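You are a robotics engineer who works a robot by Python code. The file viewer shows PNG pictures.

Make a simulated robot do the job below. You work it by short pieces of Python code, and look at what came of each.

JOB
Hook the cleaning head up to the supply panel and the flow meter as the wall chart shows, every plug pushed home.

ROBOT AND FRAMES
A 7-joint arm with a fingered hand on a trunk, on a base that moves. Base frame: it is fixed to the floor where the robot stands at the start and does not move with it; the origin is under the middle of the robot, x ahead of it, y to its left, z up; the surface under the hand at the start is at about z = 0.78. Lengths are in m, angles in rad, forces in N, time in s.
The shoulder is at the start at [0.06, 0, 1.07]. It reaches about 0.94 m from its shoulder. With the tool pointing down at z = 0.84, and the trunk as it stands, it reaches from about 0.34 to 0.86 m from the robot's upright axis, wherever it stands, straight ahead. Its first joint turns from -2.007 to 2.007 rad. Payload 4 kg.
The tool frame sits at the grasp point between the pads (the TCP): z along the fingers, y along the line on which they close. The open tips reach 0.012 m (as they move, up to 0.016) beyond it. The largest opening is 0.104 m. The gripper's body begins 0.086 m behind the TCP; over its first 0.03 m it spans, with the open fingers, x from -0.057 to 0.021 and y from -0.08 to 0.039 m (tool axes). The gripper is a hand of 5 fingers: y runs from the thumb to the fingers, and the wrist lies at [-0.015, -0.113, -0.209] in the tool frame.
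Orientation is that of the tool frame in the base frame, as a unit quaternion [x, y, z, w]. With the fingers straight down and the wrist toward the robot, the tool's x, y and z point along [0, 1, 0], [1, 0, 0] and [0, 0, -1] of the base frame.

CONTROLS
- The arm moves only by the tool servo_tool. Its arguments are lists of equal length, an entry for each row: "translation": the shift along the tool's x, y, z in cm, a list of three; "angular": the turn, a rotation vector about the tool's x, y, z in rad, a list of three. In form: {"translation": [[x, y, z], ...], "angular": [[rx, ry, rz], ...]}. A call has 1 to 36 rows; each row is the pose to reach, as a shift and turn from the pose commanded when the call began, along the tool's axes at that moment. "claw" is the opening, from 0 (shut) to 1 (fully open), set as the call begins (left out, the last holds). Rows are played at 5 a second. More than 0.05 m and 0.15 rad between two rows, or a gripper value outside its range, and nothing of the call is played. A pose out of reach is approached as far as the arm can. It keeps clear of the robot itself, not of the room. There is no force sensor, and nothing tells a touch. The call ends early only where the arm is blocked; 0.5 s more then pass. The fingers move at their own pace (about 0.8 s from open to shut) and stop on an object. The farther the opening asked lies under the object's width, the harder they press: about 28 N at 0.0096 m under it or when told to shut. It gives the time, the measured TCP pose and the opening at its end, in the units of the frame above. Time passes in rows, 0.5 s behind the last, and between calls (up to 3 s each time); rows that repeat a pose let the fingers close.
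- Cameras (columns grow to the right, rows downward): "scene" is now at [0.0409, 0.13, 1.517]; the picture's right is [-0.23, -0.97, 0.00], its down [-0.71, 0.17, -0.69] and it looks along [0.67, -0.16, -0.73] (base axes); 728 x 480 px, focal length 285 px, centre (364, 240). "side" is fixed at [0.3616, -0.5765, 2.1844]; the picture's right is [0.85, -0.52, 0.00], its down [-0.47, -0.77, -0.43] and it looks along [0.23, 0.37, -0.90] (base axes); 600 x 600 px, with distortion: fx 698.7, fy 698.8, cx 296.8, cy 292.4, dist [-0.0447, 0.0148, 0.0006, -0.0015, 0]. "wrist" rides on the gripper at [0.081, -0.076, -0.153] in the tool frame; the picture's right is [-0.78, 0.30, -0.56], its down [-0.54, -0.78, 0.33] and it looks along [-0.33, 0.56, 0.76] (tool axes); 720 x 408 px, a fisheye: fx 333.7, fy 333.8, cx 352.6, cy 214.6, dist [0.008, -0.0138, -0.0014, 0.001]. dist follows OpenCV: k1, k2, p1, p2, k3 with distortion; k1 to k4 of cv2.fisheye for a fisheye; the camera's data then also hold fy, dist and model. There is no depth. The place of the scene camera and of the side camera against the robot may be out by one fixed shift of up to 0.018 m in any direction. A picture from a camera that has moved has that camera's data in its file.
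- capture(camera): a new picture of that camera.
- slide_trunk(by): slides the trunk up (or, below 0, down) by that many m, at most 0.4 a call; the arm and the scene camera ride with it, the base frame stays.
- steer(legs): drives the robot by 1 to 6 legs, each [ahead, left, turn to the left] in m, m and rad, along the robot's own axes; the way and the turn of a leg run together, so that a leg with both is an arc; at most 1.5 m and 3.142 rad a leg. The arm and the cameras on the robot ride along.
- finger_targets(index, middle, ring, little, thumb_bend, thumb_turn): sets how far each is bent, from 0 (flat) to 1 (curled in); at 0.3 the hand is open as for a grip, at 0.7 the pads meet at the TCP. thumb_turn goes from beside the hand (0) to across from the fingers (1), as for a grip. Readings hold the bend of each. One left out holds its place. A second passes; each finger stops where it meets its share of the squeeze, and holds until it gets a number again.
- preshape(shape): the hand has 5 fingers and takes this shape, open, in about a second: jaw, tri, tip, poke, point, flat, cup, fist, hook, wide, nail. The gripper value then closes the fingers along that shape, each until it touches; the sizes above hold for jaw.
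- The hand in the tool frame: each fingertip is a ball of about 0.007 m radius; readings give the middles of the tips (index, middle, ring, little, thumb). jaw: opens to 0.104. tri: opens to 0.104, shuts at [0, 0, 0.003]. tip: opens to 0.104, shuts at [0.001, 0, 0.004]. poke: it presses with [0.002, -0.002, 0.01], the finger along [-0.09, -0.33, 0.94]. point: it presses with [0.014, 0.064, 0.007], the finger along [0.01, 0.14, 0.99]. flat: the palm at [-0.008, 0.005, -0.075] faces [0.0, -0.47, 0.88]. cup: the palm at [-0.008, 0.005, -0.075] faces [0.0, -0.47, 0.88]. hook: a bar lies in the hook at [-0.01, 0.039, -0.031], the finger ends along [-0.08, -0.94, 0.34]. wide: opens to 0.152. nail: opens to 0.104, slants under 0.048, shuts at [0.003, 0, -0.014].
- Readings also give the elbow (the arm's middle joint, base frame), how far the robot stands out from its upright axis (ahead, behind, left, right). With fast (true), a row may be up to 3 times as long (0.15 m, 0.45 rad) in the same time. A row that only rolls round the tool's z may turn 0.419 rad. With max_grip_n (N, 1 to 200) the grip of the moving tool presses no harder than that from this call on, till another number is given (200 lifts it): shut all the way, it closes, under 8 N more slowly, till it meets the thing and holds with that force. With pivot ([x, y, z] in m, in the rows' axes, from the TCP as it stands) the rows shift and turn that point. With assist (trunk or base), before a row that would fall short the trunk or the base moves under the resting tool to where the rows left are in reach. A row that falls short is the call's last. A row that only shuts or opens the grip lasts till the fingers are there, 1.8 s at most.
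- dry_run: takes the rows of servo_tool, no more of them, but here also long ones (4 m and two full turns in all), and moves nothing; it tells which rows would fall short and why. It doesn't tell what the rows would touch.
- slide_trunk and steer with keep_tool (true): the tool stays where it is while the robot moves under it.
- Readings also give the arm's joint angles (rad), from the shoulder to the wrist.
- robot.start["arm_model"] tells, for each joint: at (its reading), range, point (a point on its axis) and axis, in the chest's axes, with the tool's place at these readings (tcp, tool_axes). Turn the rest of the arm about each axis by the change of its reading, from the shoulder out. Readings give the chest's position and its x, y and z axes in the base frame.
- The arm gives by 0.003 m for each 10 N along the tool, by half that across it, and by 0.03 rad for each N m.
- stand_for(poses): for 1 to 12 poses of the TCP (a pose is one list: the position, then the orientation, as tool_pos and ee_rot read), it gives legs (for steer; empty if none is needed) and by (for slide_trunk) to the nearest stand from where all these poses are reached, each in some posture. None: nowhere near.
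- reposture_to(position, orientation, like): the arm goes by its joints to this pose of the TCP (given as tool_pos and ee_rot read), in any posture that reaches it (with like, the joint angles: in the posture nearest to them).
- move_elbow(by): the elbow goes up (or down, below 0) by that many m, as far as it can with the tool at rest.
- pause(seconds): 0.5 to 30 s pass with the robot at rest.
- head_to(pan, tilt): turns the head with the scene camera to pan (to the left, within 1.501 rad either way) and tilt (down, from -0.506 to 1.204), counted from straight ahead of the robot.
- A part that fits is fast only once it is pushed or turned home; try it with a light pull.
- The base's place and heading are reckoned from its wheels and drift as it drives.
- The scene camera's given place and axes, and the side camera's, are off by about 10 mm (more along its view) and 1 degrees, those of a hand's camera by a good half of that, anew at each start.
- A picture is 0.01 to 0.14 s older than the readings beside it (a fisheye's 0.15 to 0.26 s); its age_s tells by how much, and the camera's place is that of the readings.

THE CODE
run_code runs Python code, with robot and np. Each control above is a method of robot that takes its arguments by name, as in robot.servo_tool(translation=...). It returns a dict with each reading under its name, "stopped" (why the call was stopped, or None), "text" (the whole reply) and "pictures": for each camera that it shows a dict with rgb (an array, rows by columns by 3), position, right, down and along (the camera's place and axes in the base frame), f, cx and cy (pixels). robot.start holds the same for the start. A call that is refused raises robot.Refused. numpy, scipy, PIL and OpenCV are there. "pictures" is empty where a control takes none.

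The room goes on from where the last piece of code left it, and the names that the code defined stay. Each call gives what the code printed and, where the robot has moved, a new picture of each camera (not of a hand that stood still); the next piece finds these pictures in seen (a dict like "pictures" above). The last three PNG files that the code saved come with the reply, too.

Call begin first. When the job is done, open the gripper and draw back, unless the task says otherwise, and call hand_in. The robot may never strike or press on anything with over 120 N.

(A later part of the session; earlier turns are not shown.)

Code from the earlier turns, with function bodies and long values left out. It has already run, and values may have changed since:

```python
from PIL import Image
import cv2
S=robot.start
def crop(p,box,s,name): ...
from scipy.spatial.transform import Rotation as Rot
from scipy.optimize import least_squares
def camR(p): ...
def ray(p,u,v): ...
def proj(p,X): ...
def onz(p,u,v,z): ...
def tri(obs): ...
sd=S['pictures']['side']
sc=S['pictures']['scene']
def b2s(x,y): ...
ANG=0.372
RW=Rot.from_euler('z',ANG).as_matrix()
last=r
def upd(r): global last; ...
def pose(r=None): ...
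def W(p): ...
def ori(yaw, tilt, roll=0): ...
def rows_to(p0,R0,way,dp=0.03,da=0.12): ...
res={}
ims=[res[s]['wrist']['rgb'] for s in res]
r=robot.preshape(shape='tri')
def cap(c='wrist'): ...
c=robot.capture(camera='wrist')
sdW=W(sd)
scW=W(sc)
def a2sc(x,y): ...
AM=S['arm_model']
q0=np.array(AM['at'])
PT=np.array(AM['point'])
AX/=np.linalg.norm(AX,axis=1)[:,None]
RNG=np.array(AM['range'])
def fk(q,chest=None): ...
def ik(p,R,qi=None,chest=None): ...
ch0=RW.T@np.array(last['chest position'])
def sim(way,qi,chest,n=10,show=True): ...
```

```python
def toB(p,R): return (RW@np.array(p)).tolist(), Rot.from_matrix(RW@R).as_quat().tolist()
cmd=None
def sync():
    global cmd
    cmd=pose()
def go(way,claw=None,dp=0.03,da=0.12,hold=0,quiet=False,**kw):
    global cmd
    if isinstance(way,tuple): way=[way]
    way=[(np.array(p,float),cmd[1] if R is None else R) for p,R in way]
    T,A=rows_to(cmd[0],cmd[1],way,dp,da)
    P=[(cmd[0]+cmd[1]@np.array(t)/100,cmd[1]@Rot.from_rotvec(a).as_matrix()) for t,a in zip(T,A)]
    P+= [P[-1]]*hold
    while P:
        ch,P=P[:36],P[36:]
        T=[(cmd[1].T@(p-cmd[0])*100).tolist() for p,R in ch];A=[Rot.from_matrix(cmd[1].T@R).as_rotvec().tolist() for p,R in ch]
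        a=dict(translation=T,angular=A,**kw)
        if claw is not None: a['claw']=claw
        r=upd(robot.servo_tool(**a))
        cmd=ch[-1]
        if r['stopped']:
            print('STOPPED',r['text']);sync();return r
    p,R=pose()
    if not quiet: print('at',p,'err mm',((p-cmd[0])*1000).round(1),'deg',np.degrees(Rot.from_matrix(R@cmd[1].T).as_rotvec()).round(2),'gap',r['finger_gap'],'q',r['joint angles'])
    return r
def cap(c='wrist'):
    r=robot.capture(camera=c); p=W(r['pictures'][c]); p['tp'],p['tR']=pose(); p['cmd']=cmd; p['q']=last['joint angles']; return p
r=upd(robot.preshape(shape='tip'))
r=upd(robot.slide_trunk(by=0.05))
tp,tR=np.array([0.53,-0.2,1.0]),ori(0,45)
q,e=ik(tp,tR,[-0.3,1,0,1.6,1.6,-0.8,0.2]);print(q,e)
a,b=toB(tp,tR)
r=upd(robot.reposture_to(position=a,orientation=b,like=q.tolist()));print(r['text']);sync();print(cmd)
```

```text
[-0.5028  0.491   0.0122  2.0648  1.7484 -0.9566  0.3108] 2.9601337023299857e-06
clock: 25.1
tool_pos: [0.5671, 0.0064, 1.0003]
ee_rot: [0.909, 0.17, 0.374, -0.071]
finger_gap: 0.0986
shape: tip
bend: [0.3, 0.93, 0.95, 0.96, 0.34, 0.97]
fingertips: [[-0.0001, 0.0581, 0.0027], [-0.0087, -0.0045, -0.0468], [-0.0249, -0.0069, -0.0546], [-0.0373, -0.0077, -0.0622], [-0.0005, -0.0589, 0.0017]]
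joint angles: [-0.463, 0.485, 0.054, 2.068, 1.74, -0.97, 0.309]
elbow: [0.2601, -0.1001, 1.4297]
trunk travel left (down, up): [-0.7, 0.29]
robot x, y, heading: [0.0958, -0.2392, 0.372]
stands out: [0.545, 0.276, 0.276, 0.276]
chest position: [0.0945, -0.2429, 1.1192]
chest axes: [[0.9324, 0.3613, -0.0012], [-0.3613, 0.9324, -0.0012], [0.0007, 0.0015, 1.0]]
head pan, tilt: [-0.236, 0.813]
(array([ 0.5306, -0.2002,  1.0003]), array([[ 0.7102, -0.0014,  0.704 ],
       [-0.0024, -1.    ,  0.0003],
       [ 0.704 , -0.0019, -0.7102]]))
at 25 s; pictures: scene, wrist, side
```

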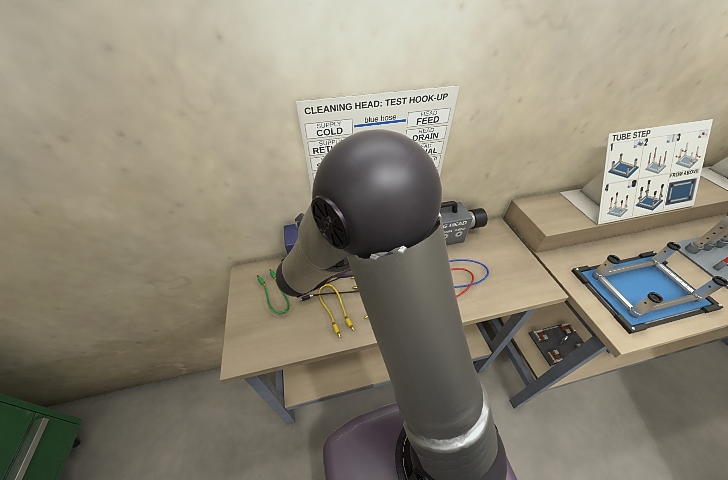

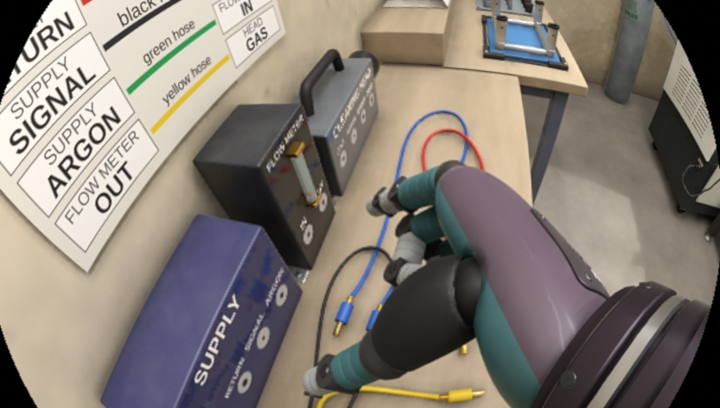

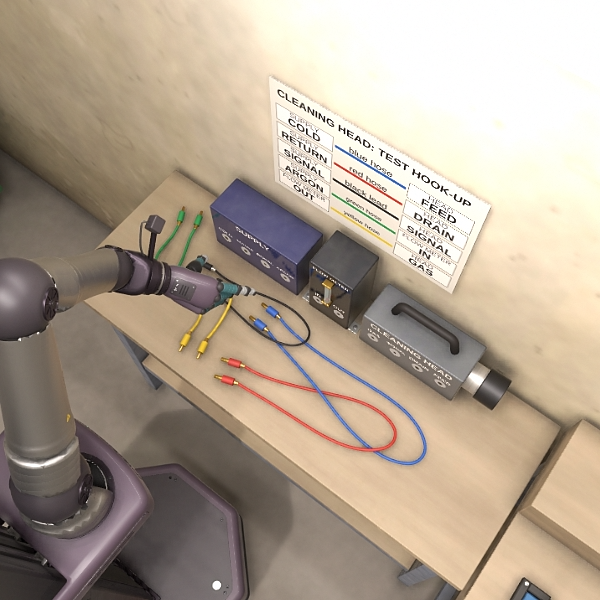

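```python
cmd=(tp,tR)
CAL=[]
def shot():
    robot.pause(seconds=0.5); 
    r=upd(robot.pause(seconds=0.5))
    return cap()
plan=[((.58,-.09,.86),0,45),((.58,-.20,.86),0,50),((.58,-.35,.86),0,45),((.58,-.48,.86),0,50),((.58,-.60,.86),0,45),
      ((.56,-.58,.87),50,40),((.56,-.45,.87),60,30),((.56,-.30,.87),50,45),((.56,-.17,.87),60,30),((.56,-.07,.87),45,45)]
for i,(p,y,t) in enumerate(plan):
    r=go((p,ori(y,t)),claw=0.25,dp=0.035)
    if r['stopped']: break
    CAL.append(shot())
def sheet(ps,name,cols=2):
    ims=[p['rgb'] for p in ps]
    while len(ims)%cols: ims.append(ims[0]*0)
    Image.fromarray(np.vstack([np.hstack(ims[i:i+cols]) for i in range(0,len(ims),cols)])).save(name)
sheet(CAL[:6],'a.png');sheet(CAL[6:],'b.png')
for p in CAL: print(p['tR'].T@(p['position']-p['tp']), p['tR'].T@p['along'],p['age_s'])
```

```text
at [ 0.5794 -0.0892  0.8605] err mm [-0.6  0.8  0.5] deg [ 0.11  0.25 -0.08] gap 0.0233 q [-0.609, 1.004, 0.077, 1.651, 1.763, -1.054, 0.456]
at [ 0.5802 -0.2009  0.8595] err mm [ 0.2 -0.9 -0.5] deg [-0.16  0.19  0.09] gap 0.0229 q [-0.532, 0.97, -0.082, 1.876, 1.463, -0.902, 0.766]
at [ 0.5793 -0.3478  0.8594] err mm [-0.7  2.2 -0.6] deg [ 0.16 -0.17  0.23] gap 0.0229 q [-0.269, 0.92, -0.223, 1.99, 1.063, -0.691, 0.888]
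at [ 0.5803 -0.48    0.8597] err mm [ 0.3  0.  -0.3] deg [0.1  0.14 0.09] gap 0.0229 q [0.073, 0.972, -0.248, 1.96, 0.534, -0.737, 1.176]
at [ 0.5795 -0.6003  0.8615] err mm [-0.5 -0.3  1.5] deg [ 0.08  0.1  -0.07] gap 0.0229 q [0.325, 0.988, -0.288, 1.775, 0.25, -0.52, 1.194]
at [ 0.5593 -0.5799  0.8688] err mm [-0.7  0.1 -1.2] deg [ 0.03 -0.03  0.16] gap 0.0229 q [0.894, 0.983, 0.072, 1.592, -1.421, -0.611, 1.67]
at [ 0.5611 -0.4506  0.8701] err mm [ 1.1 -0.6  0.1] deg [-0.11  0.13 -0.03] gap 0.0229 q [0.67, 0.829, 0.096, 1.85, -1.138, -0.452, 1.311]
at [ 0.5599 -0.3002  0.8712] err mm [-0.1 -0.2  1.2] deg [-0.13 -0.09 -0.32] gap 0.0229 q [0.363, 0.852, 0.103, 2.122, -0.34, -0.787, 1.005]
at [ 0.5596 -0.1692  0.8696] err mm [-0.4  0.8 -0.4] deg [ 0.05  0.1  -0.18] gap 0.0229 q [-0.138, 0.747, -0.002, 2.08, 0.106, -0.494, 0.726]
at [ 0.5608 -0.0698  0.8694] err mm [ 0.8  0.2 -0.6] deg [-0.1  -0.11 -0.06] gap 0.0229 q [-0.422, 0.864, 0.063, 2.049, 0.62, -0.803, 0.82]
[ 0.0805 -0.0759 -0.1504] [-0.3341  0.5557  0.7613] 0.193
[ 0.0811 -0.0777 -0.1523] [-0.3345  0.5554  0.7613] 0.2
[ 0.0809 -0.076  -0.152 ] [-0.3346  0.5544  0.762 ] 0.175
[ 0.0801 -0.0763 -0.1519] [-0.3371  0.5559  0.7598] 0.198
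[ 0.0809 -0.076  -0.151 ] [-0.3314  0.5563  0.762 ] 0.191
[ 0.0807 -0.0753 -0.1524] [-0.333   0.5563  0.7613] 0.201
[ 0.0807 -0.0765 -0.1514] [-0.334   0.5554  0.7615] 0.175
[ 0.0803 -0.0758 -0.1508] [-0.3342  0.5558  0.7612] 0.182
[ 0.0828 -0.0761 -0.1513] [-0.3311  0.557   0.7617] 0.175
[ 0.0802 -0.0771 -0.1517] [-0.3329  0.5572  0.7607] 0.199
at 52 s; pictures: scene, wrist, side, a.png, b.png
```

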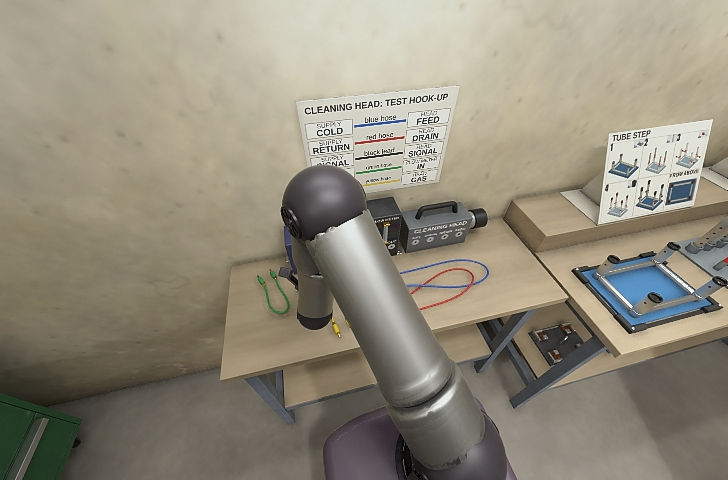

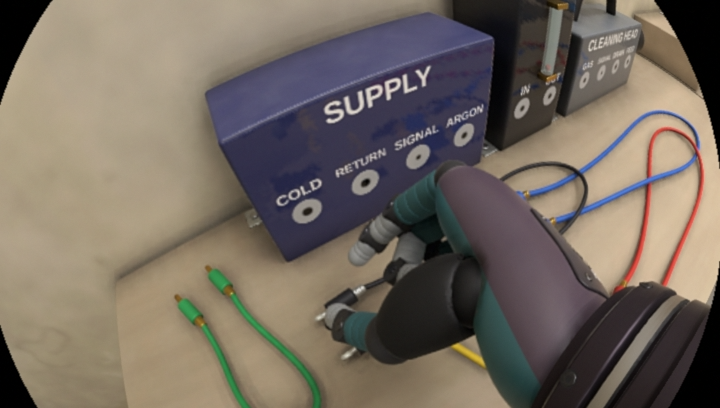

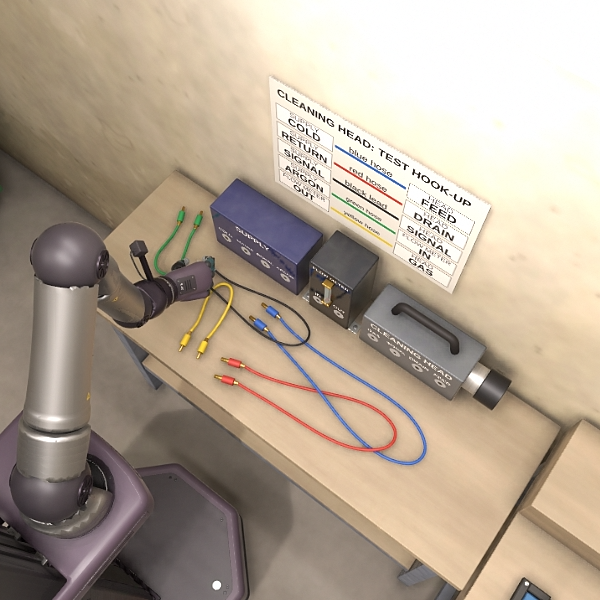

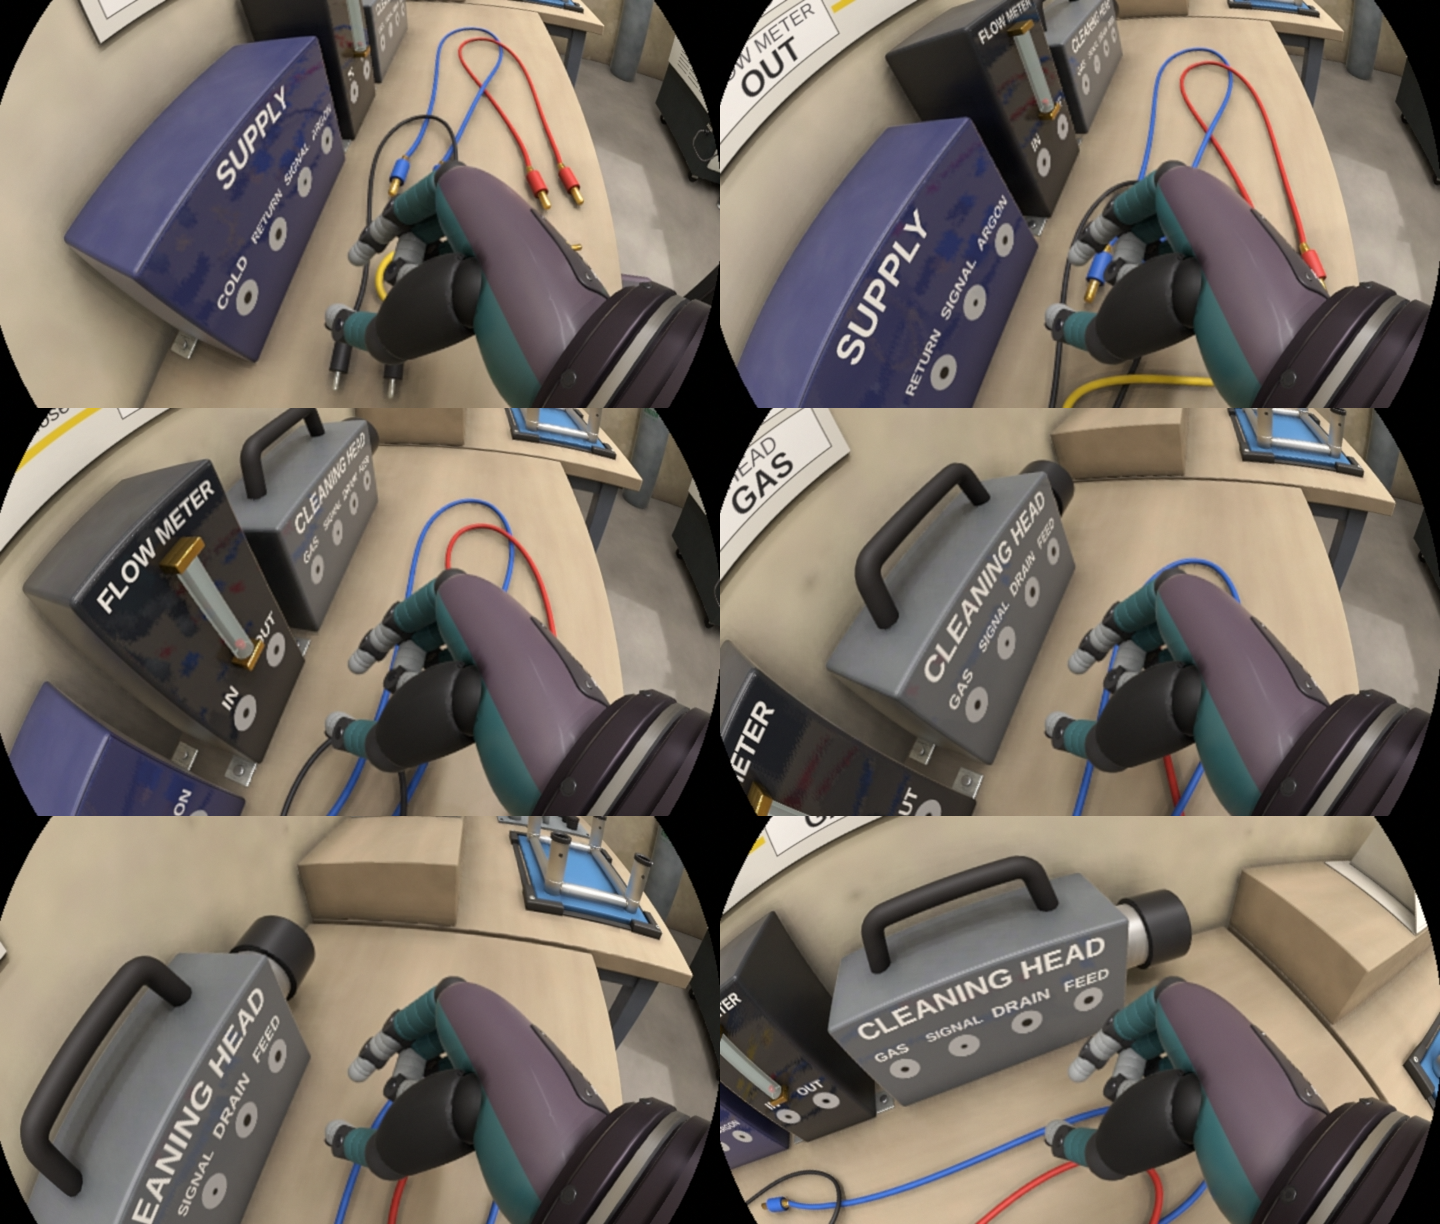

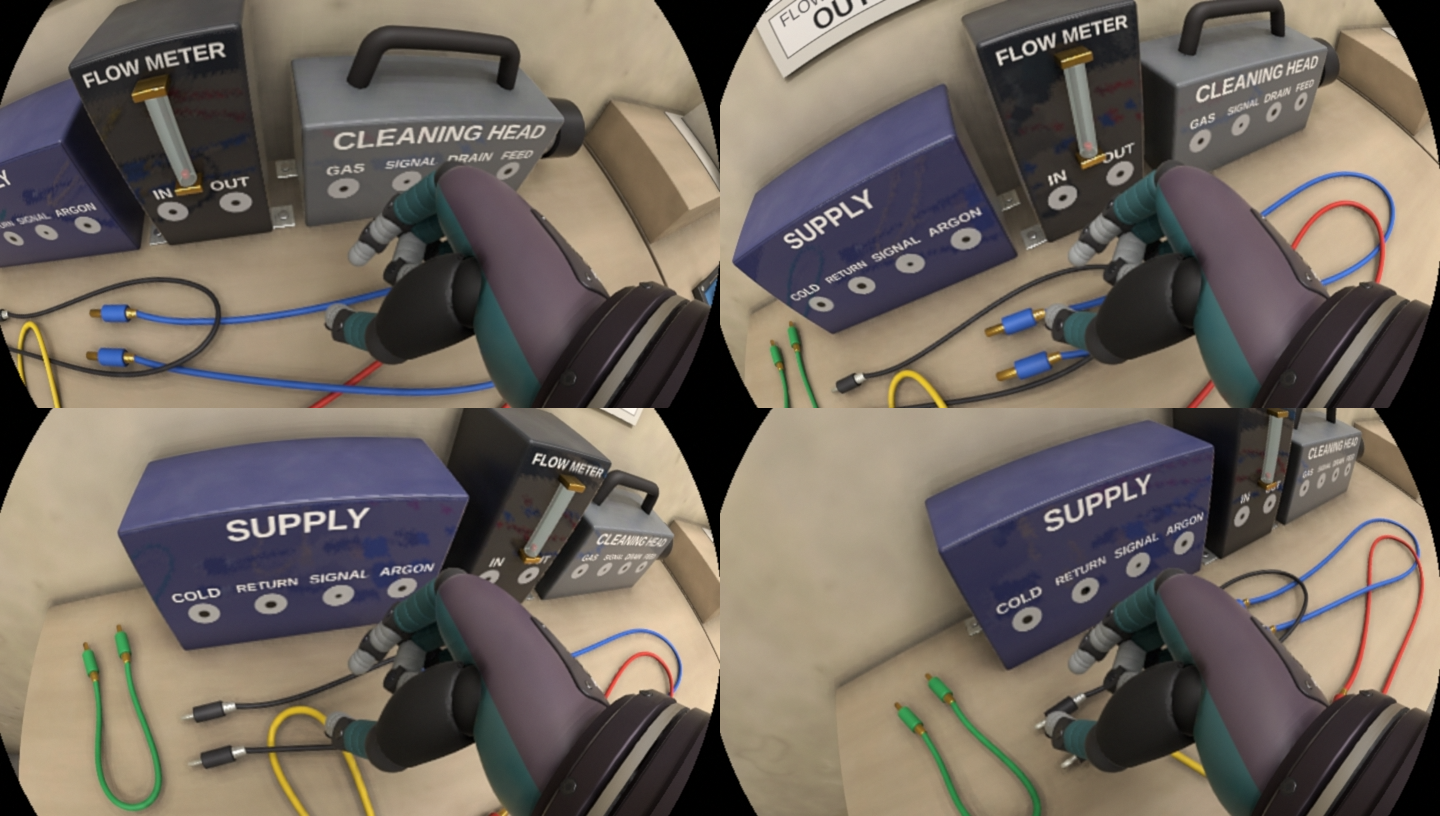

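```python
SOCK={'COLD':-0.0695,'RETURN':-0.1242,'SSIG':-0.1791,'ARGON':-0.2341,'IN':-0.3216,'OUT':-0.3763,'GAS':-0.4635,'HSIG':-0.5185,'DRAIN':-0.5735,'FEED':-0.6285}
SP={k:np.array([0.658,v,0.835]) for k,v in SOCK.items()}
# nominal hand-eye
HE_t=np.mean([p['tR'].T@(p['position']-p['tp']) for p in CAL],0)
HE_R=Rot.from_matrix([p['tR'].T@camR(p) for p in CAL]).mean().as_matrix()
print(HE_t,HE_R)
def mk(p,tp=None,tR=None,t=None,R=None):
    tp=p['cmd'][0] if tp is None else tp; tR=p['cmd'][1] if tR is None else tR
    t=HE_t if t is None else t;R=HE_R if R is None else R
    q=dict(p);q['position']=tp+tR@t;M=tR@R;q['right'],q['down'],q['along']=M.T;return q
def rect(p,c,e1,e2,hw,hh,res):
    a=np.arange(-hw,hw+1e-9,res);b=np.arange(-hh,hh+1e-9,res)
    A,B=np.meshgrid(a,b);X=np.array(c)+A.reshape(-1,1)*np.array(e1)+B.reshape(-1,1)*np.array(e2)
    uv=proj(p,X).astype(np.float32)
    return cv2.remap(p['rgb'],uv[:,0].reshape(A.shape),uv[:,1].reshape(A.shape),cv2.INTER_CUBIC)
from scipy import ndimage as ndi
def ringfit(p,c,hw=0.026,res=0.00025,dbg=None):
    im=rect(p,c,(0,-1,0),(0,0,-1),hw,hw,res);g=im.astype(float).min(2)
    n=g.shape[0];yy,xx=np.mgrid[:n,:n]-(n-1)/2
    k=int(0.015/res);ky,kx=np.mgrid[-k:k+1,-k:k+1]*res;rr=np.hypot(kx,ky)
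    T=((rr>0.0055)&(rr<0.0105)).astype(np.float32)
    m=cv2.matchTemplate(g.astype(np.float32),T,cv2.TM_CCOEFF_NORMED);_,sc_,_,(x,y)=cv2.minMaxLoc(m);x+=k;y+=k
    for it in range(2):
        th=np.linspace(0,2*np.pi,72,endpoint=False);rs=np.arange(0.008,0.0145,res/2)/res
        pr=ndi.map_coordinates(ndi.gaussian_filter(g,1.5),[y+np.outer(np.sin(th),rs),x+np.outer(np.cos(th),rs)],order=1)
        d=-np.gradient(pr,axis=1);j=d.argmax(1);ex=x+np.cos(th)*rs[j];ey=y+np.sin(th)*rs[j]
        s=least_squares(lambda v:np.hypot(ex-v[0],ey-v[1])-v[2],[x,y,0.011/res],loss='cauchy',f_scale=1.0);x,y,R_=s.x
    X=np.array(c)+np.array([0,-(x-(n-1)/2)*res,-(y-(n-1)/2)*res])
    if dbg is not None:
        im=im.copy();cv2.circle(im,(int(round(x*16)),int(round(y*16))),int(R_*16),(255,0,0),1,cv2.LINE_AA,4);dbg.append(im)
    return X,R_*res,sc_,np.percentile(np.abs(s.fun),85)*res
OBS=[];dbg=[]
for i,p in enumerate(CAL):
    q=mk(p)
    for k,c in SP.items():
        uv=proj(q,c)[0]
        if not(15<uv[0]<700 and 15<uv[1]<392) or np.linalg.norm(c-q['position'])>0.40: continue
        d=[];X,R_,s,e=ringfit(q,c,dbg=d)
        if s>0.6 and e<0.0007:
            OBS.append((i,k,proj(q,X)[0]));dbg+=d
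            print(i,k,X,round(R_,4),round(s,2),round(e*1000,2))
while len(dbg)%8: dbg.append(dbg[0]*0)
Image.fromarray(np.vstack([np.hstack(dbg[i:i+8]) for i in range(0,len(dbg),8)])).save('a.png')
```

```text
[ 0.0808 -0.0763 -0.1515] [[-0.7763 -0.5348 -0.3337]
 [ 0.2961 -0.7767  0.5559]
 [-0.5565  0.3328  0.7613]]
0 COLD [ 0.658  -0.0699  0.8295] 0.0132 0.61 0.24
0 RETURN [ 0.658  -0.1252  0.8296] 0.0132 0.61 0.36
0 ARGON [ 0.658  -0.2355  0.8299] 0.0131 0.65 0.48
1 RETURN [ 0.658  -0.1249  0.8292] 0.0133 0.6 0.16
1 IN [ 0.658  -0.324   0.8281] 0.0133 0.64 0.45
1 OUT [ 0.658  -0.3787  0.8276] 0.0133 0.65 0.68
2 OUT [ 0.658  -0.3795  0.8274] 0.0134 0.6 0.37
2 GAS [ 0.658  -0.4686  0.8271] 0.0133 0.64 0.46
3 DRAIN [ 0.658  -0.5753  0.8291] 0.0132 0.62 0.49
3 FEED [ 0.658  -0.6306  0.8288] 0.0133 0.62 0.56
5 IN [ 0.658  -0.318   0.8247] 0.0135 0.61 0.31
5 OUT [ 0.658  -0.373   0.8247] 0.0135 0.6 0.3
7 COLD [ 0.658  -0.0645  0.8251] 0.0135 0.6 0.32
7 GAS [ 0.658  -0.4664  0.8267] 0.0134 0.61 0.45
7 HSIG [ 0.658  -0.5222  0.8268] 0.0134 0.61 0.35
7 DRAIN [ 0.658  -0.5778  0.8272] 0.0133 0.62 0.44
8 OUT [ 0.658  -0.3849  0.8263] 0.0135 0.63 0.54
9 IN [ 0.658  -0.3249  0.8274] 0.0134 0.64 0.28
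at 52 s; pictures: a.png
```

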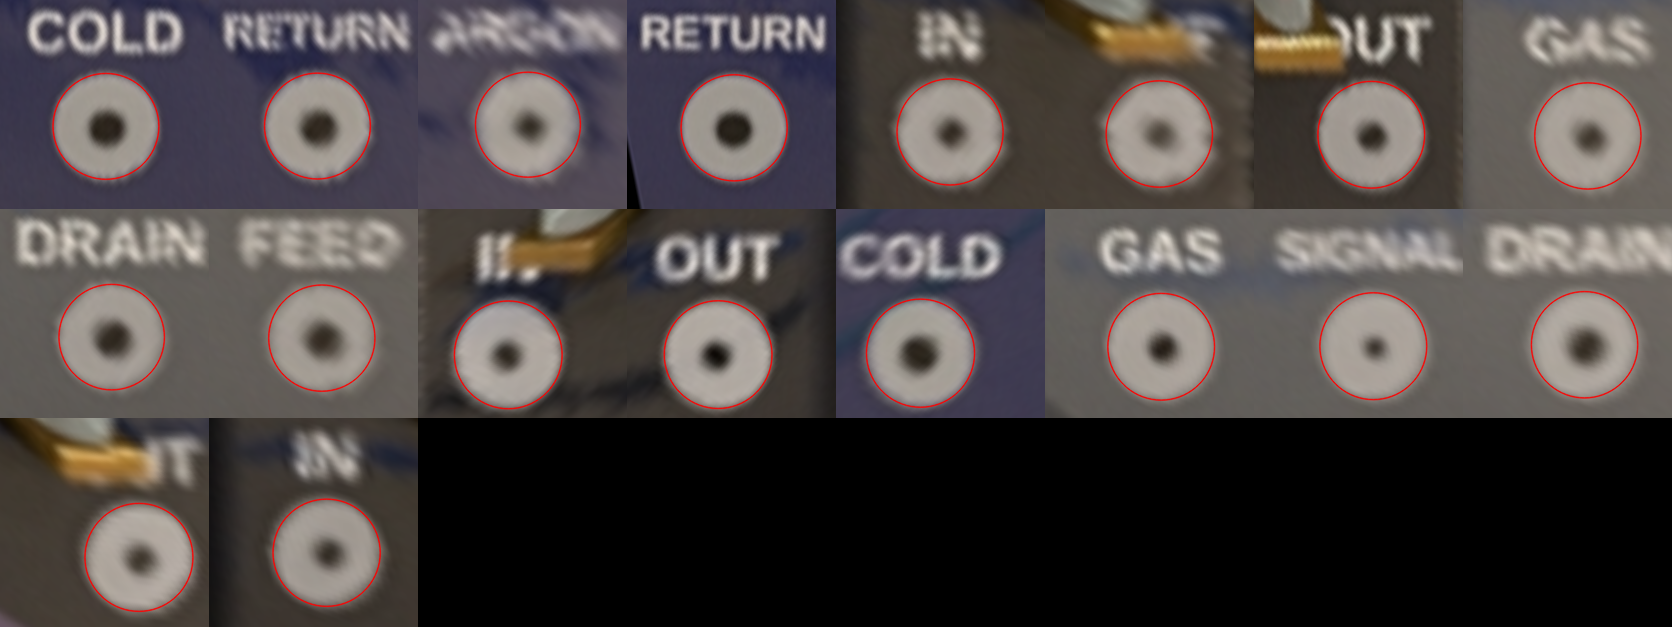

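```python
def ringfit(p,c,hw=0.028,res=0.00025,dbg=None):
    im=rect(p,c,(0,-1,0),(0,0,-1),hw,hw,res);g=im.astype(float).min(2)
    n=g.shape[0];yy,xx=np.mgrid[:n,:n]-(n-1)/2
    k=int(0.016/res);ky,kx=np.mgrid[-k:k+1,-k:k+1]*res;rr=np.hypot(kx,ky)
    T=((rr>0.004)&(rr<0.013)).astype(np.float32)
    m=cv2.matchTemplate(g.astype(np.float32),T,cv2.TM_CCOEFF_NORMED);_,sc_,_,(x,y)=cv2.minMaxLoc(m);x+=k;y+=k
    for it in range(2):
        th=np.linspace(0,2*np.pi,90,endpoint=False);rs=np.arange(0.0105,0.0155,res/3)/res
        pr=ndi.map_coordinates(ndi.gaussian_filter(g,1.5),[y+np.outer(np.sin(th),rs),x+np.outer(np.cos(th),rs)],order=1)
        d=-np.gradient(pr,axis=1);j=d.argmax(1);ex=x+np.cos(th)*rs[j];ey=y+np.sin(th)*rs[j]
        s=least_squares(lambda v:np.hypot(ex-v[0],ey-v[1])-v[2],[x,y,0.013/res],loss='cauchy',f_scale=1.0);x,y,R_=s.x
    X=np.array(c)+np.array([0,-(x-(n-1)/2)*res,-(y-(n-1)/2)*res])
    if dbg is not None:
        im=im.copy();cv2.circle(im,(int(round(x*16)),int(round(y*16))),int(R_*16),(255,0,0),1,cv2.LINE_AA,4);dbg.append(im)
    return X,R_*res,sc_,np.percentile(np.abs(s.fun),85)*res
for k in SP: SP[k][2]=0.828
def detect(views):
    O=[]
    for i,p in enumerate(views):
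        q=mk(p)
        for k,c in SP.items():
            uv=proj(q,c)[0]
            if not(15<uv[0]<700 and 15<uv[1]<392) or np.linalg.norm(c-q['position'])>0.45: continue
            X,R_,s,e=ringfit(q,c)
            if s>0.75 and e<0.0007: O.append((i,k,proj(q,X)[0]))
    return O
OBS=detect(CAL);print(len(OBS))
HE0=(HE_t.copy(),HE_R.copy());keys=list(SP)
def ba(views,OBS,src='cmd',sp=0.0005,sr=0.0015):
    nv=len(views)
    def base(p):
        if src=='cmd': return p['cmd']
        R=camR(p)@HE0[1].T; return p['position']-R@HE0[0],R
    def f(x):
        t=HE0[0]+x[:3];R=HE0[1]@Rot.from_rotvec(x[3:6]).as_matrix();P=x[6:36].reshape(10,3);D=x[36:].reshape(nv,6)
        qs=[mk(p,base(p)[0]+D[i,:3],Rot.from_rotvec(D[i,3:]).as_matrix()@base(p)[1],t,R) for i,p in enumerate(views)]
        e=[(proj(qs[i],P[keys.index(k)])[0]-uv)/0.25 for i,k,uv in OBS]
        return np.r_[np.ravel(e),(D[:,:3]/sp).ravel(),(D[:,3:]/sr).ravel(),x[:3]/0.005,x[3:6]/0.01]
    s=least_squares(f,np.r_[np.zeros(6),np.ravel([SP[k] for k in keys]),np.zeros(nv*6)],x_scale=0.001)
    x=s.x;C=np.linalg.inv(s.jac.T@s.jac);sdv=np.sqrt(np.diag(C))
    print(src,'cost',s.cost,'px rms',np.sqrt(np.mean(s.fun[:2*len(OBS)]**2))*.25)
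    print('dt',x[:3]*1000,sdv[:3]*1000,'dR',np.degrees(x[3:6]),np.degrees(sdv[3:6]))
    print(x[6:36].reshape(10,3),sdv[6:9]*1000);print((x[36:].reshape(nv,6)*1000).round(1))
    return x
x1=ba(CAL,OBS,'cmd');x2=ba(CAL,OBS,'meas')
```

```text
52
cmd cost 14.538774657994114 px rms 0.06715659702332571
dt [ 4.2681  0.7001 -7.7484] [1.4483 0.7901 1.5774] dR [ 0.2177 -0.1098  0.2296] [0.1557 0.0933 0.0727]
[[ 0.6559 -0.0713  0.8389]
 [ 0.6558 -0.1266  0.8389]
 [ 0.6558 -0.1817  0.8388]
 [ 0.6555 -0.2369  0.8389]
 [ 0.655  -0.3247  0.8391]
 [ 0.6547 -0.3787  0.8393]
 [ 0.6544 -0.4662  0.8395]
 [ 0.6543 -0.5212  0.8393]
 [ 0.654  -0.576   0.8395]
 [ 0.654  -0.631   0.8392]] [0.7163 0.5958 2.1959]
[[-0.2 -0.  -0.3  1.   0.3 -0.8]
 [ 0.4 -0.3  0.5 -0.6 -0.4  0.3]
 [ 0.3  0.7 -0.2  0.2  0.1  0.8]
 [-0.3 -0.6 -0.3 -0.2  0.2  0.4]
 [-0.1  0.4  0.1  0.1 -0.   0.3]
 [-0.1 -0.1  0.   0.1  0.   0.7]
 [ 0.3 -0.1  0.1 -0.  -0.2 -0.3]
 [ 0.3 -0.3  0.3 -0.1 -0.3 -1.6]
 [-0.2  0.6 -0.2  1.9  0.2 -0.6]
 [-0.3 -0.2  0.1 -2.1  0.1  0.5]]
meas cost 10.36281528413157 px rms 0.04649482747001963
dt [-0.4331  2.1543 -2.1334] [1.4539 0.7972 1.5846] dR [ 0.0614 -0.1875  0.1775] [0.1565 0.0933 0.0727]
[[ 0.6569 -0.0713  0.8313]
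 [ 0.6569 -0.1265  0.8311]
 [ 0.657  -0.1816  0.8308]
 [ 0.6568 -0.2369  0.8308]
 [ 0.6564 -0.3249  0.8307]
 [ 0.6563 -0.3792  0.8307]
 [ 0.6561 -0.4672  0.8306]
 [ 0.656  -0.5226  0.8304]
 [ 0.656  -0.5779  0.8303]
 [ 0.6561 -0.6333  0.8299]] [0.7165 0.597  2.2069]
[[ 0.1  0.3  0.2 -0.3 -0.2  0.2]
 [ 0.3  0.2 -0.2  0.6  0.  -0. ]
 [-0.1 -0.4 -0.1  0.1  0.1 -0.2]
 [ 0.4 -0.4  0.4 -0.5 -0.4  0.4]
 [-0.6  0.3 -0.7  0.4  0.6 -0.1]
 [ 0.3 -0.3  0.2 -0.3 -0.3 -0.9]
 [ 0.2  0.6  0.7  0.2 -0.7  0.7]
 [-0.5  0.1 -0.2  0.6  0.3  0.5]
 [-0.2 -0.3 -0.5  0.1  0.5 -0.1]
 [ 0.  -0.1  0.1 -0.3 -0.1 -0.4]]
at 52 s; pictures: none, as the robot has not moved
```

```python
plan=[((.56,-.10,.90),30,75,0),((.55,-.20,.92),80,10,-45),((.55,-.33,.93),75,30,-55),((.57,-.36,.88),80,10,0),((.56,-.36,.90),30,70,0),((.56,-.30,.90),0,60,30),((.57,-.20,.90),0,50,-25),((.57,-.15,.87),20,20,0)]
q=np.array(last['joint angles'])
for p,y,t,ro in plan:
    q,e=ik(np.array(p),ori(y,t,ro),q);R=ori(y,t,ro);print(q.round(2),round(e,4),'wrist',np.array(p)+R@[-.015,-.113,-.209],'cam',np.array(p)+R@HE_t)
```

```text
[-0.51  1.06  0.02  2.07  0.66 -1.37  1.39] 0.0 wrist [ 0.3253 -0.105   0.9396] cam [ 0.4132 -0.0967  1.0173]
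[-0.29  0.92 -0.11  2.26  0.25 -1.45  0.21] 0.0 wrist [ 0.3209 -0.2115  0.9838] cam [ 0.3924 -0.1181  0.9815]
[ 0.37  1.08 -0.09  2.11 -0.56 -1.75  0.33] 0.0 wrist [ 0.3197 -0.3899  0.937 ] cam [ 0.3704 -0.2879  0.966 ]
[ 0.33  0.72  0.01  1.88 -1.22 -0.24  1.19] 0.0001 wrist [ 0.4498 -0.3907  1.0832] cam [ 0.5041 -0.2943  1.0433]
[ 0.4   1.    0.04  2.16 -0.22 -1.31  1.32] 0.0 wrist [ 0.329  -0.3629  0.9574] cam [ 0.4225 -0.3513  1.0278]
[ 0.    0.74  0.05  2.18  0.6  -0.69  1.56] 0.0 wrist [ 0.3715 -0.2479  1.0357] cam [ 0.4692 -0.3068  1.0644]
[-0.53  1.03  0.04  1.81  1.5  -1.36  0.49] 0.0 wrist [ 0.4003 -0.0457  0.9636] cam [ 0.5059 -0.0635  1.0122]
[-0.4   0.81  0.06  1.79  1.85 -0.75 -0.28] 0.0 wrist [ 0.4509 -0.0731  1.0613] cam [ 0.5666 -0.0701  1.04  ]
at 52 s; pictures: none, as the robot has not moved
```

```python
def shot():
    r=upd(robot.pause(seconds=0.6))
    return cap()
for p,y,t,ro in plan:
    r=go((p,ori(y,t,ro)),dp=0.035)
    if r['stopped']: break
    CAL.append(shot())
sheet(CAL[10:],'a.png')
OBS=detect(CAL);print(len(OBS))
x1=ba(CAL,OBS,'cmd');x2=ba(CAL,OBS,'meas')
```

```text
at [ 0.5602 -0.1017  0.8988] err mm [ 0.2 -1.7 -1.2] deg [-0.04  0.29 -0.1 ] gap 0.0229 q [-0.393, 1.072, 0.14, 2.077, 0.616, -1.433, 1.311]
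at [ 0.5494 -0.2011  0.9191] err mm [-0.6 -1.1 -0.9] deg [ 0.06  0.11 -0.17] gap 0.0229 q [-0.59, 0.976, -0.393, 2.264, 0.335, -1.379, 0.452]
at [ 0.55   -0.33    0.9297] err mm [-0.   0.  -0.3] deg [ 0.17  0.33 -0.  ] gap 0.0229 q [-0.171, 1.257, -0.611, 2.124, -0.119, -1.93, 0.85]
at [ 0.5695 -0.3612  0.8803] err mm [-0.5 -1.2  0.3] deg [-0.21  0.04  0.09] gap 0.0229 q [-0.368, 0.977, -0.899, 1.883, -1.166, -0.784, 1.607]
at [ 0.5598 -0.3615  0.8991] err mm [-0.2 -1.5 -0.9] deg [-0.26  0.28 -0.12] gap 0.0229 q [-0.068, 1.091, -0.422, 2.159, -0.089, -1.375, 1.73]
at [ 0.5592 -0.2995  0.9   ] err mm [-0.8  0.5  0. ] deg [-0.   -0.16  0.04] gap 0.0229 q [-0.255, 0.761, -0.227, 2.185, 0.501, -0.614, 1.806]
at [ 0.5687 -0.1992  0.8994] err mm [-1.3  0.8 -0.6] deg [0.   0.13 0.15] gap 0.0229 q [-0.927, 1.1, -0.429, 1.819, 1.789, -1.012, 0.463]
at [ 0.5701 -0.1497  0.8706] err mm [0.1 0.3 0.6] deg [-0.13  0.07 -0.08] gap 0.0229 q [-0.579, 0.815, -0.162, 1.792, 2.009, -0.634, -0.349]
86
cmd cost 32.92731550020554 px rms 0.0765107113833454
dt [ 1.9467  1.1249 -5.4034] [0.4129 0.4478 0.4243] dR [ 0.1716 -0.0752  0.2038] [0.09   0.0639 0.0534]
[[ 0.6563 -0.0717  0.8354]
 [ 0.6561 -0.127   0.8354]
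 [ 0.6558 -0.182   0.8355]
 [ 0.6556 -0.2371  0.8356]
 [ 0.6551 -0.3249  0.8357]
 [ 0.6549 -0.379   0.8358]
 [ 0.6545 -0.4667  0.8359]
 [ 0.6543 -0.5218  0.8358]
 [ 0.6541 -0.5767  0.8358]
 [ 0.6541 -0.6317  0.8356]] [0.4098 0.3254 0.4823]
[[ 0.1 -0.  -0.1  1.   0.1 -0.9]
 [ 0.5 -0.4  0.5 -0.5 -0.4  0.3]
 [ 0.4  0.8 -0.   0.3 -0.1  0.6]
 [-0.4 -0.7 -0.2 -0.3  0.2  0.1]
 [-0.1  0.2  0.2 -0.  -0.1  0.2]
 [-0.2 -0.1  0.1  1.1 -0.1  0.4]
 [ 0.4  0.5  0.2  1.  -0.3 -0.5]
 [ 0.3 -0.1  0.3 -0.1 -0.4 -2.8]
 [ 0.3  1.2 -0.4  2.8  0.2 -0.6]
 [-0.2 -0.2  0.1 -1.6 -0.   0.4]
 [-0.4 -0.3 -0.1  0.1  0.4 -1.1]
 [-0.3 -0.7  0.2 -0.5  0.  -0.8]
 [-0.  -0.   0.3  1.3 -0.2  0.6]
 [-0.4 -0.4 -0.1 -1.9  0.2  2.1]
 [ 0.4 -0.1 -0.2 -2.4 -0.1  2. ]
 [-0.1 -0.  -0.4  0.4  0.3 -0.2]
 [-0.2  0.4 -0.4  0.2  0.4  0.3]
 [-0.2 -0.1  0.   0.   0.1 -0.2]]
meas cost 31.486014155045844 px rms 0.06320214585236235
dt [ 0.7921  2.1574 -3.9417] [0.4136 0.4501 0.4248] dR [ 0.1169 -0.2127  0.2015] [0.0902 0.064  0.0535]
[[ 0.6568 -0.0719  0.8337]
 [ 0.6566 -0.1271  0.8336]
 [ 0.6565 -0.182   0.8334]
 [ 0.6564 -0.2371  0.8334]
 [ 0.656  -0.325   0.8333]
 [ 0.656  -0.3792  0.8332]
 [ 0.6558 -0.4672  0.833 ]
 [ 0.6558 -0.5225  0.8328]
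 [ 0.6558 -0.5778  0.8327]
 [ 0.6559 -0.6332  0.8323]] [0.4101 0.3259 0.4829]
[[ 0.2 -0.2  0.2  0.  -0.2 -0.1]
 [ 0.6 -0.2 -0.2  0.8 -0.  -0.2]
 [-0.  -0.4 -0.2  0.2  0.1 -0.1]
 [ 0.7 -0.2  0.4 -0.3 -0.4  0.6]
 [-0.5  0.5 -0.7  0.4  0.6  0. ]
 [ 0.1 -0.1  0.2 -0.2 -0.2 -0.5]
 [-0.2  0.4  0.7 -0.2 -0.5  0.7]
 [-0.4  0.3 -0.4  0.1  0.4  0.4]
 [-0.4 -0.9 -0.7 -0.4  0.8 -0.5]
 [ 0.1 -0.5 -0.  -0.2  0.  -0.3]
 [ 0.2  0.2  0.   0.1 -0.2  0.6]
 [-0.3  0.8  0.5  0.7 -0.3  0.8]
 [ 0.1  0.  -0.5 -0.2  0.4  0.2]
 [-0.  -0.6  0.4  0.1 -0.3  0.3]
 [ 0.4 -0.6  1.  -0.5 -1.1 -1. ]
 [-0.9  0.3 -0.8  0.6  1.2 -0.1]
 [ 0.2 -0.1  0.2 -0.1 -0.3 -0.1]
 [ 0.1  1.1 -0.2  0.4  0.1  0.7]]
at 75 s; pictures: scene, wrist, side, a.png
```

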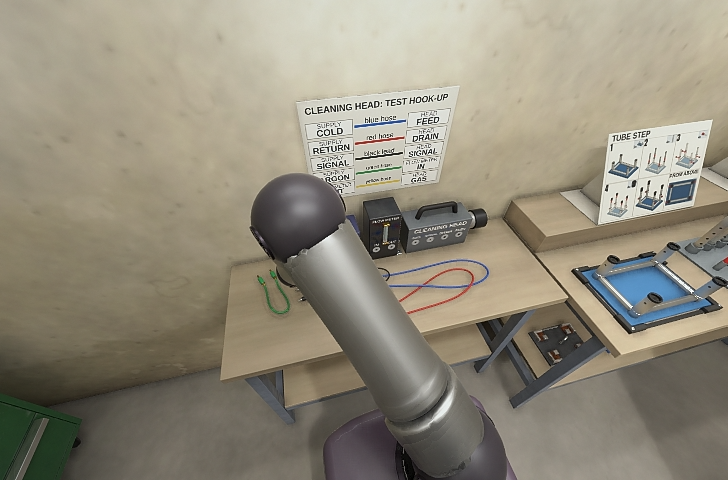

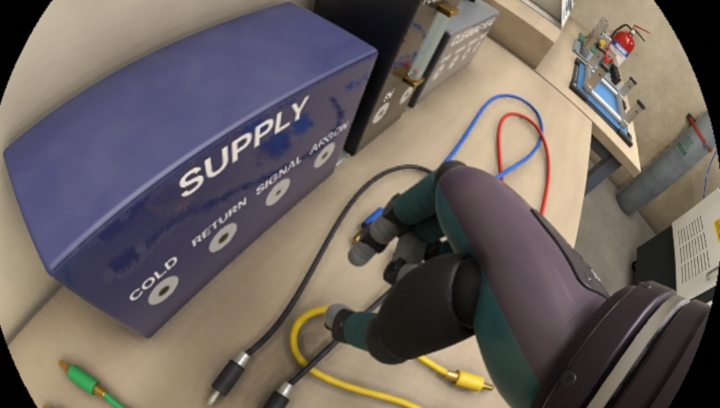

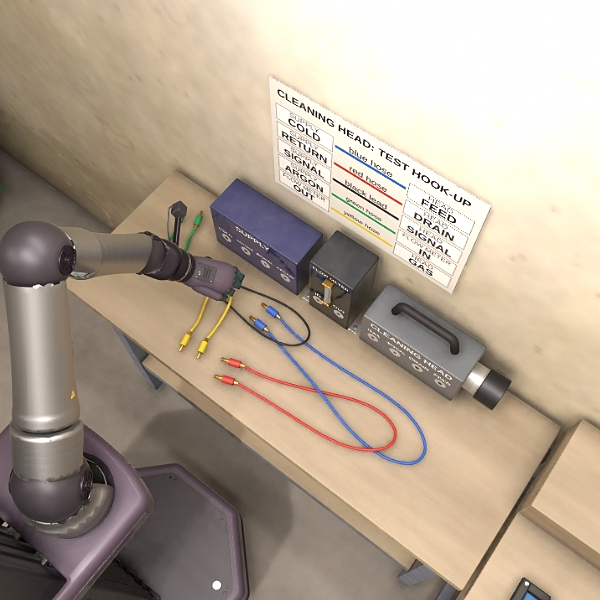

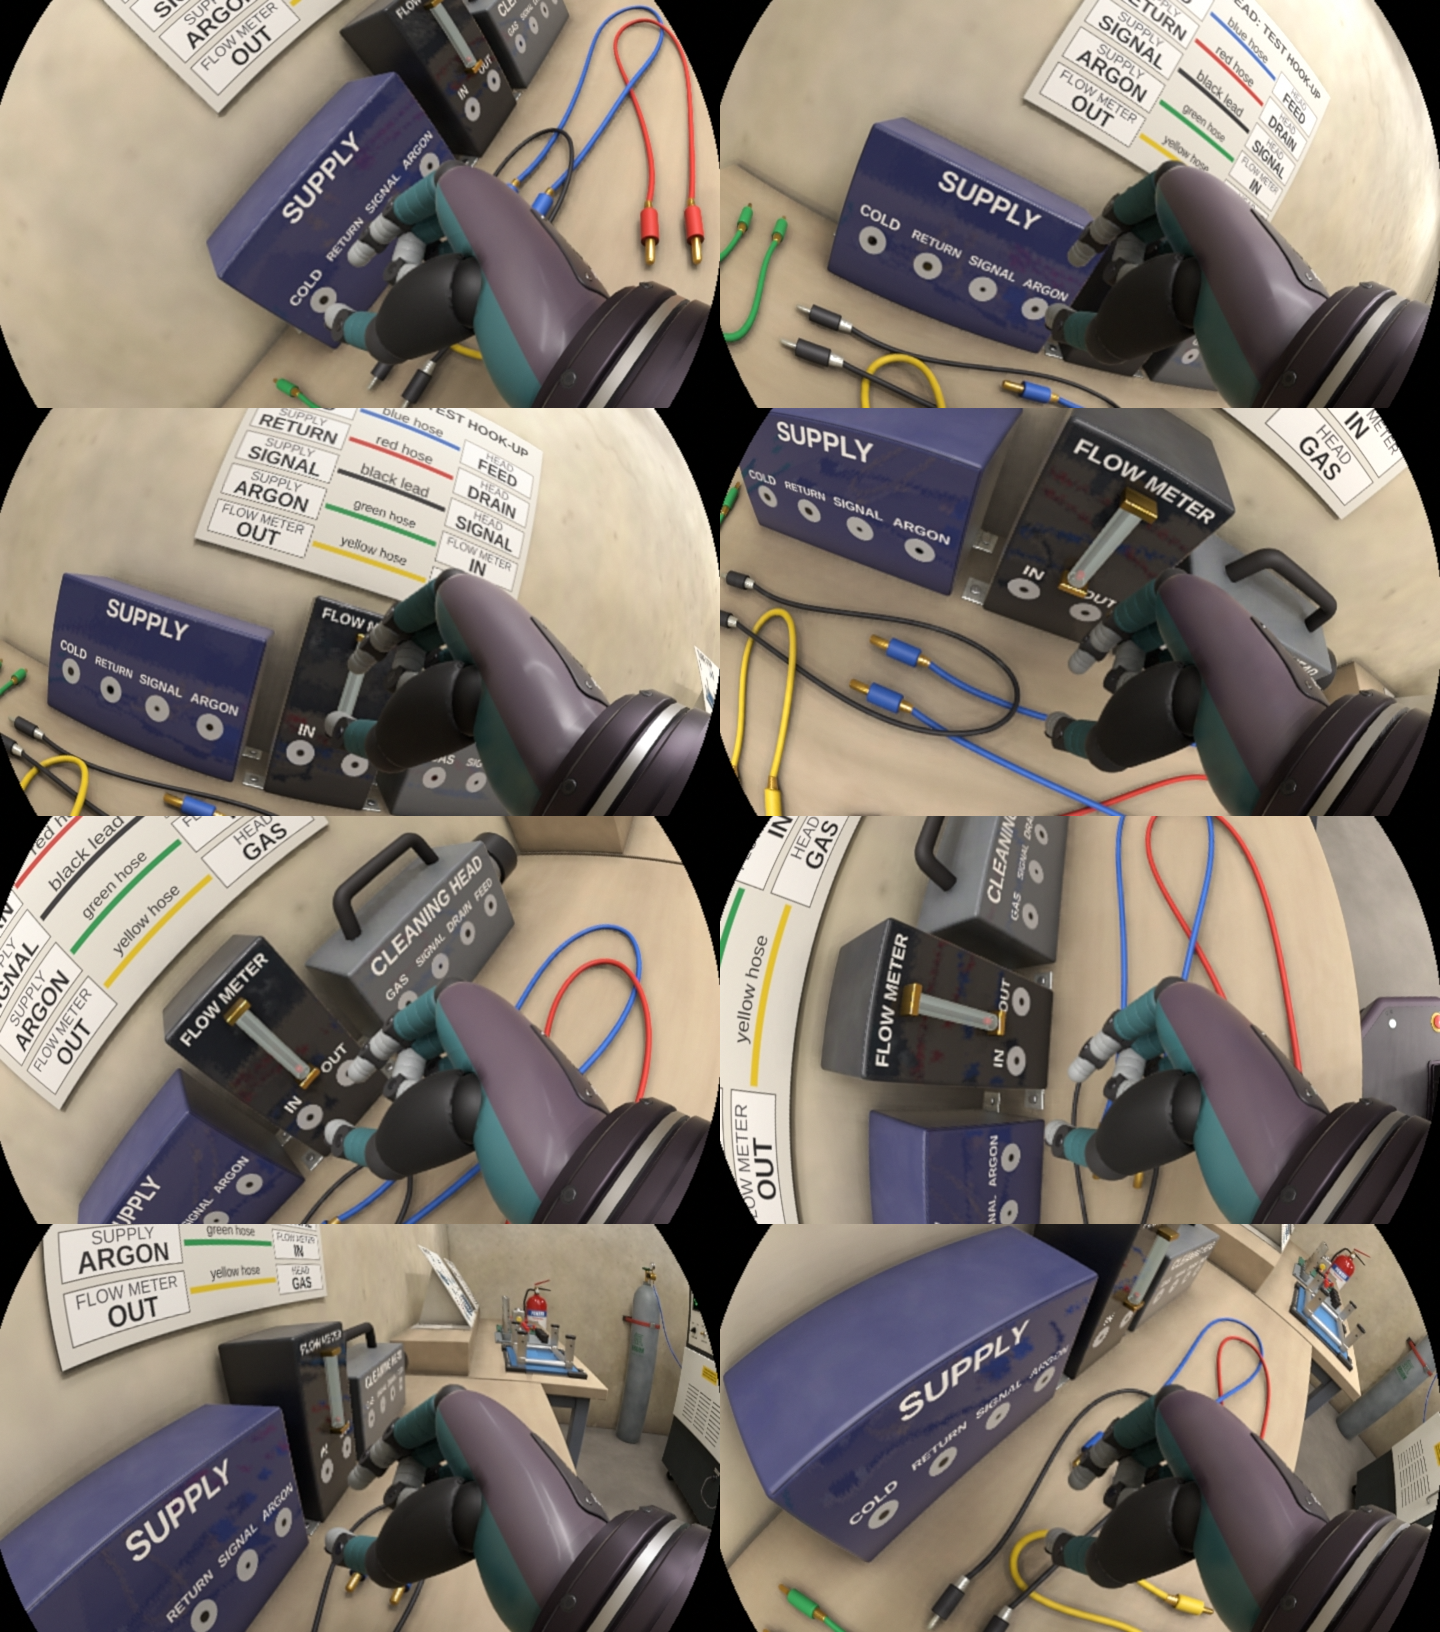

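```python
HE_t=HE0[0]+x1[:3];HE_R=HE0[1]@Rot.from_rotvec(x1[3:6]).as_matrix()
for k,v in zip(keys,x1[6:36].reshape(10,3)): SP[k]=v.copy()
D=x1[36:].reshape(-1,6)
CV=[mk(p,p['cmd'][0]+D[i,:3],Rot.from_rotvec(D[i,3:]).as_matrix()@p['cmd'][1]) for i,p in enumerate(CAL)]
def look(p,c,hw=0.045,res=0.0002,up=None,hh=None):
    # view-normal patch round c
    d=np.array(c)-p['position'];d/=np.linalg.norm(d)
    e1=np.array(up,float) if up is not None else np.array(p['right']);e1=e1-d*(e1@d);e1/=np.linalg.norm(e1);e2=np.cross(d,e1)
    return rect(p,c,e1,e2,hw,hh or hw,res)
def top(p,c,hw,hh,res): return rect(p,c,(0,-1,0),(-1,0,0),hw,hh,res)
ims=[]
for i,c in [(13,(.57,-.245,.793)),(7,(.57,-.245,.793)),(6,(.57,-.245,.793)),(10,(.43,-.265,.793)),(0,(.43,-.265,.793)),(8,(.57,-.06,.793)),(11,(.57,-.06,.793)),(8,(.67,.055,.793)),(9,(.67,.055,.793))]:
    ims.append(top(CV[i],c,.05,.05,.0002))
Image.fromarray(np.vstack([np.hstack(ims[i:i+3]) for i in range(0,9,3)])).save('a.png')
```

```text
at 75 s; pictures: a.png
```

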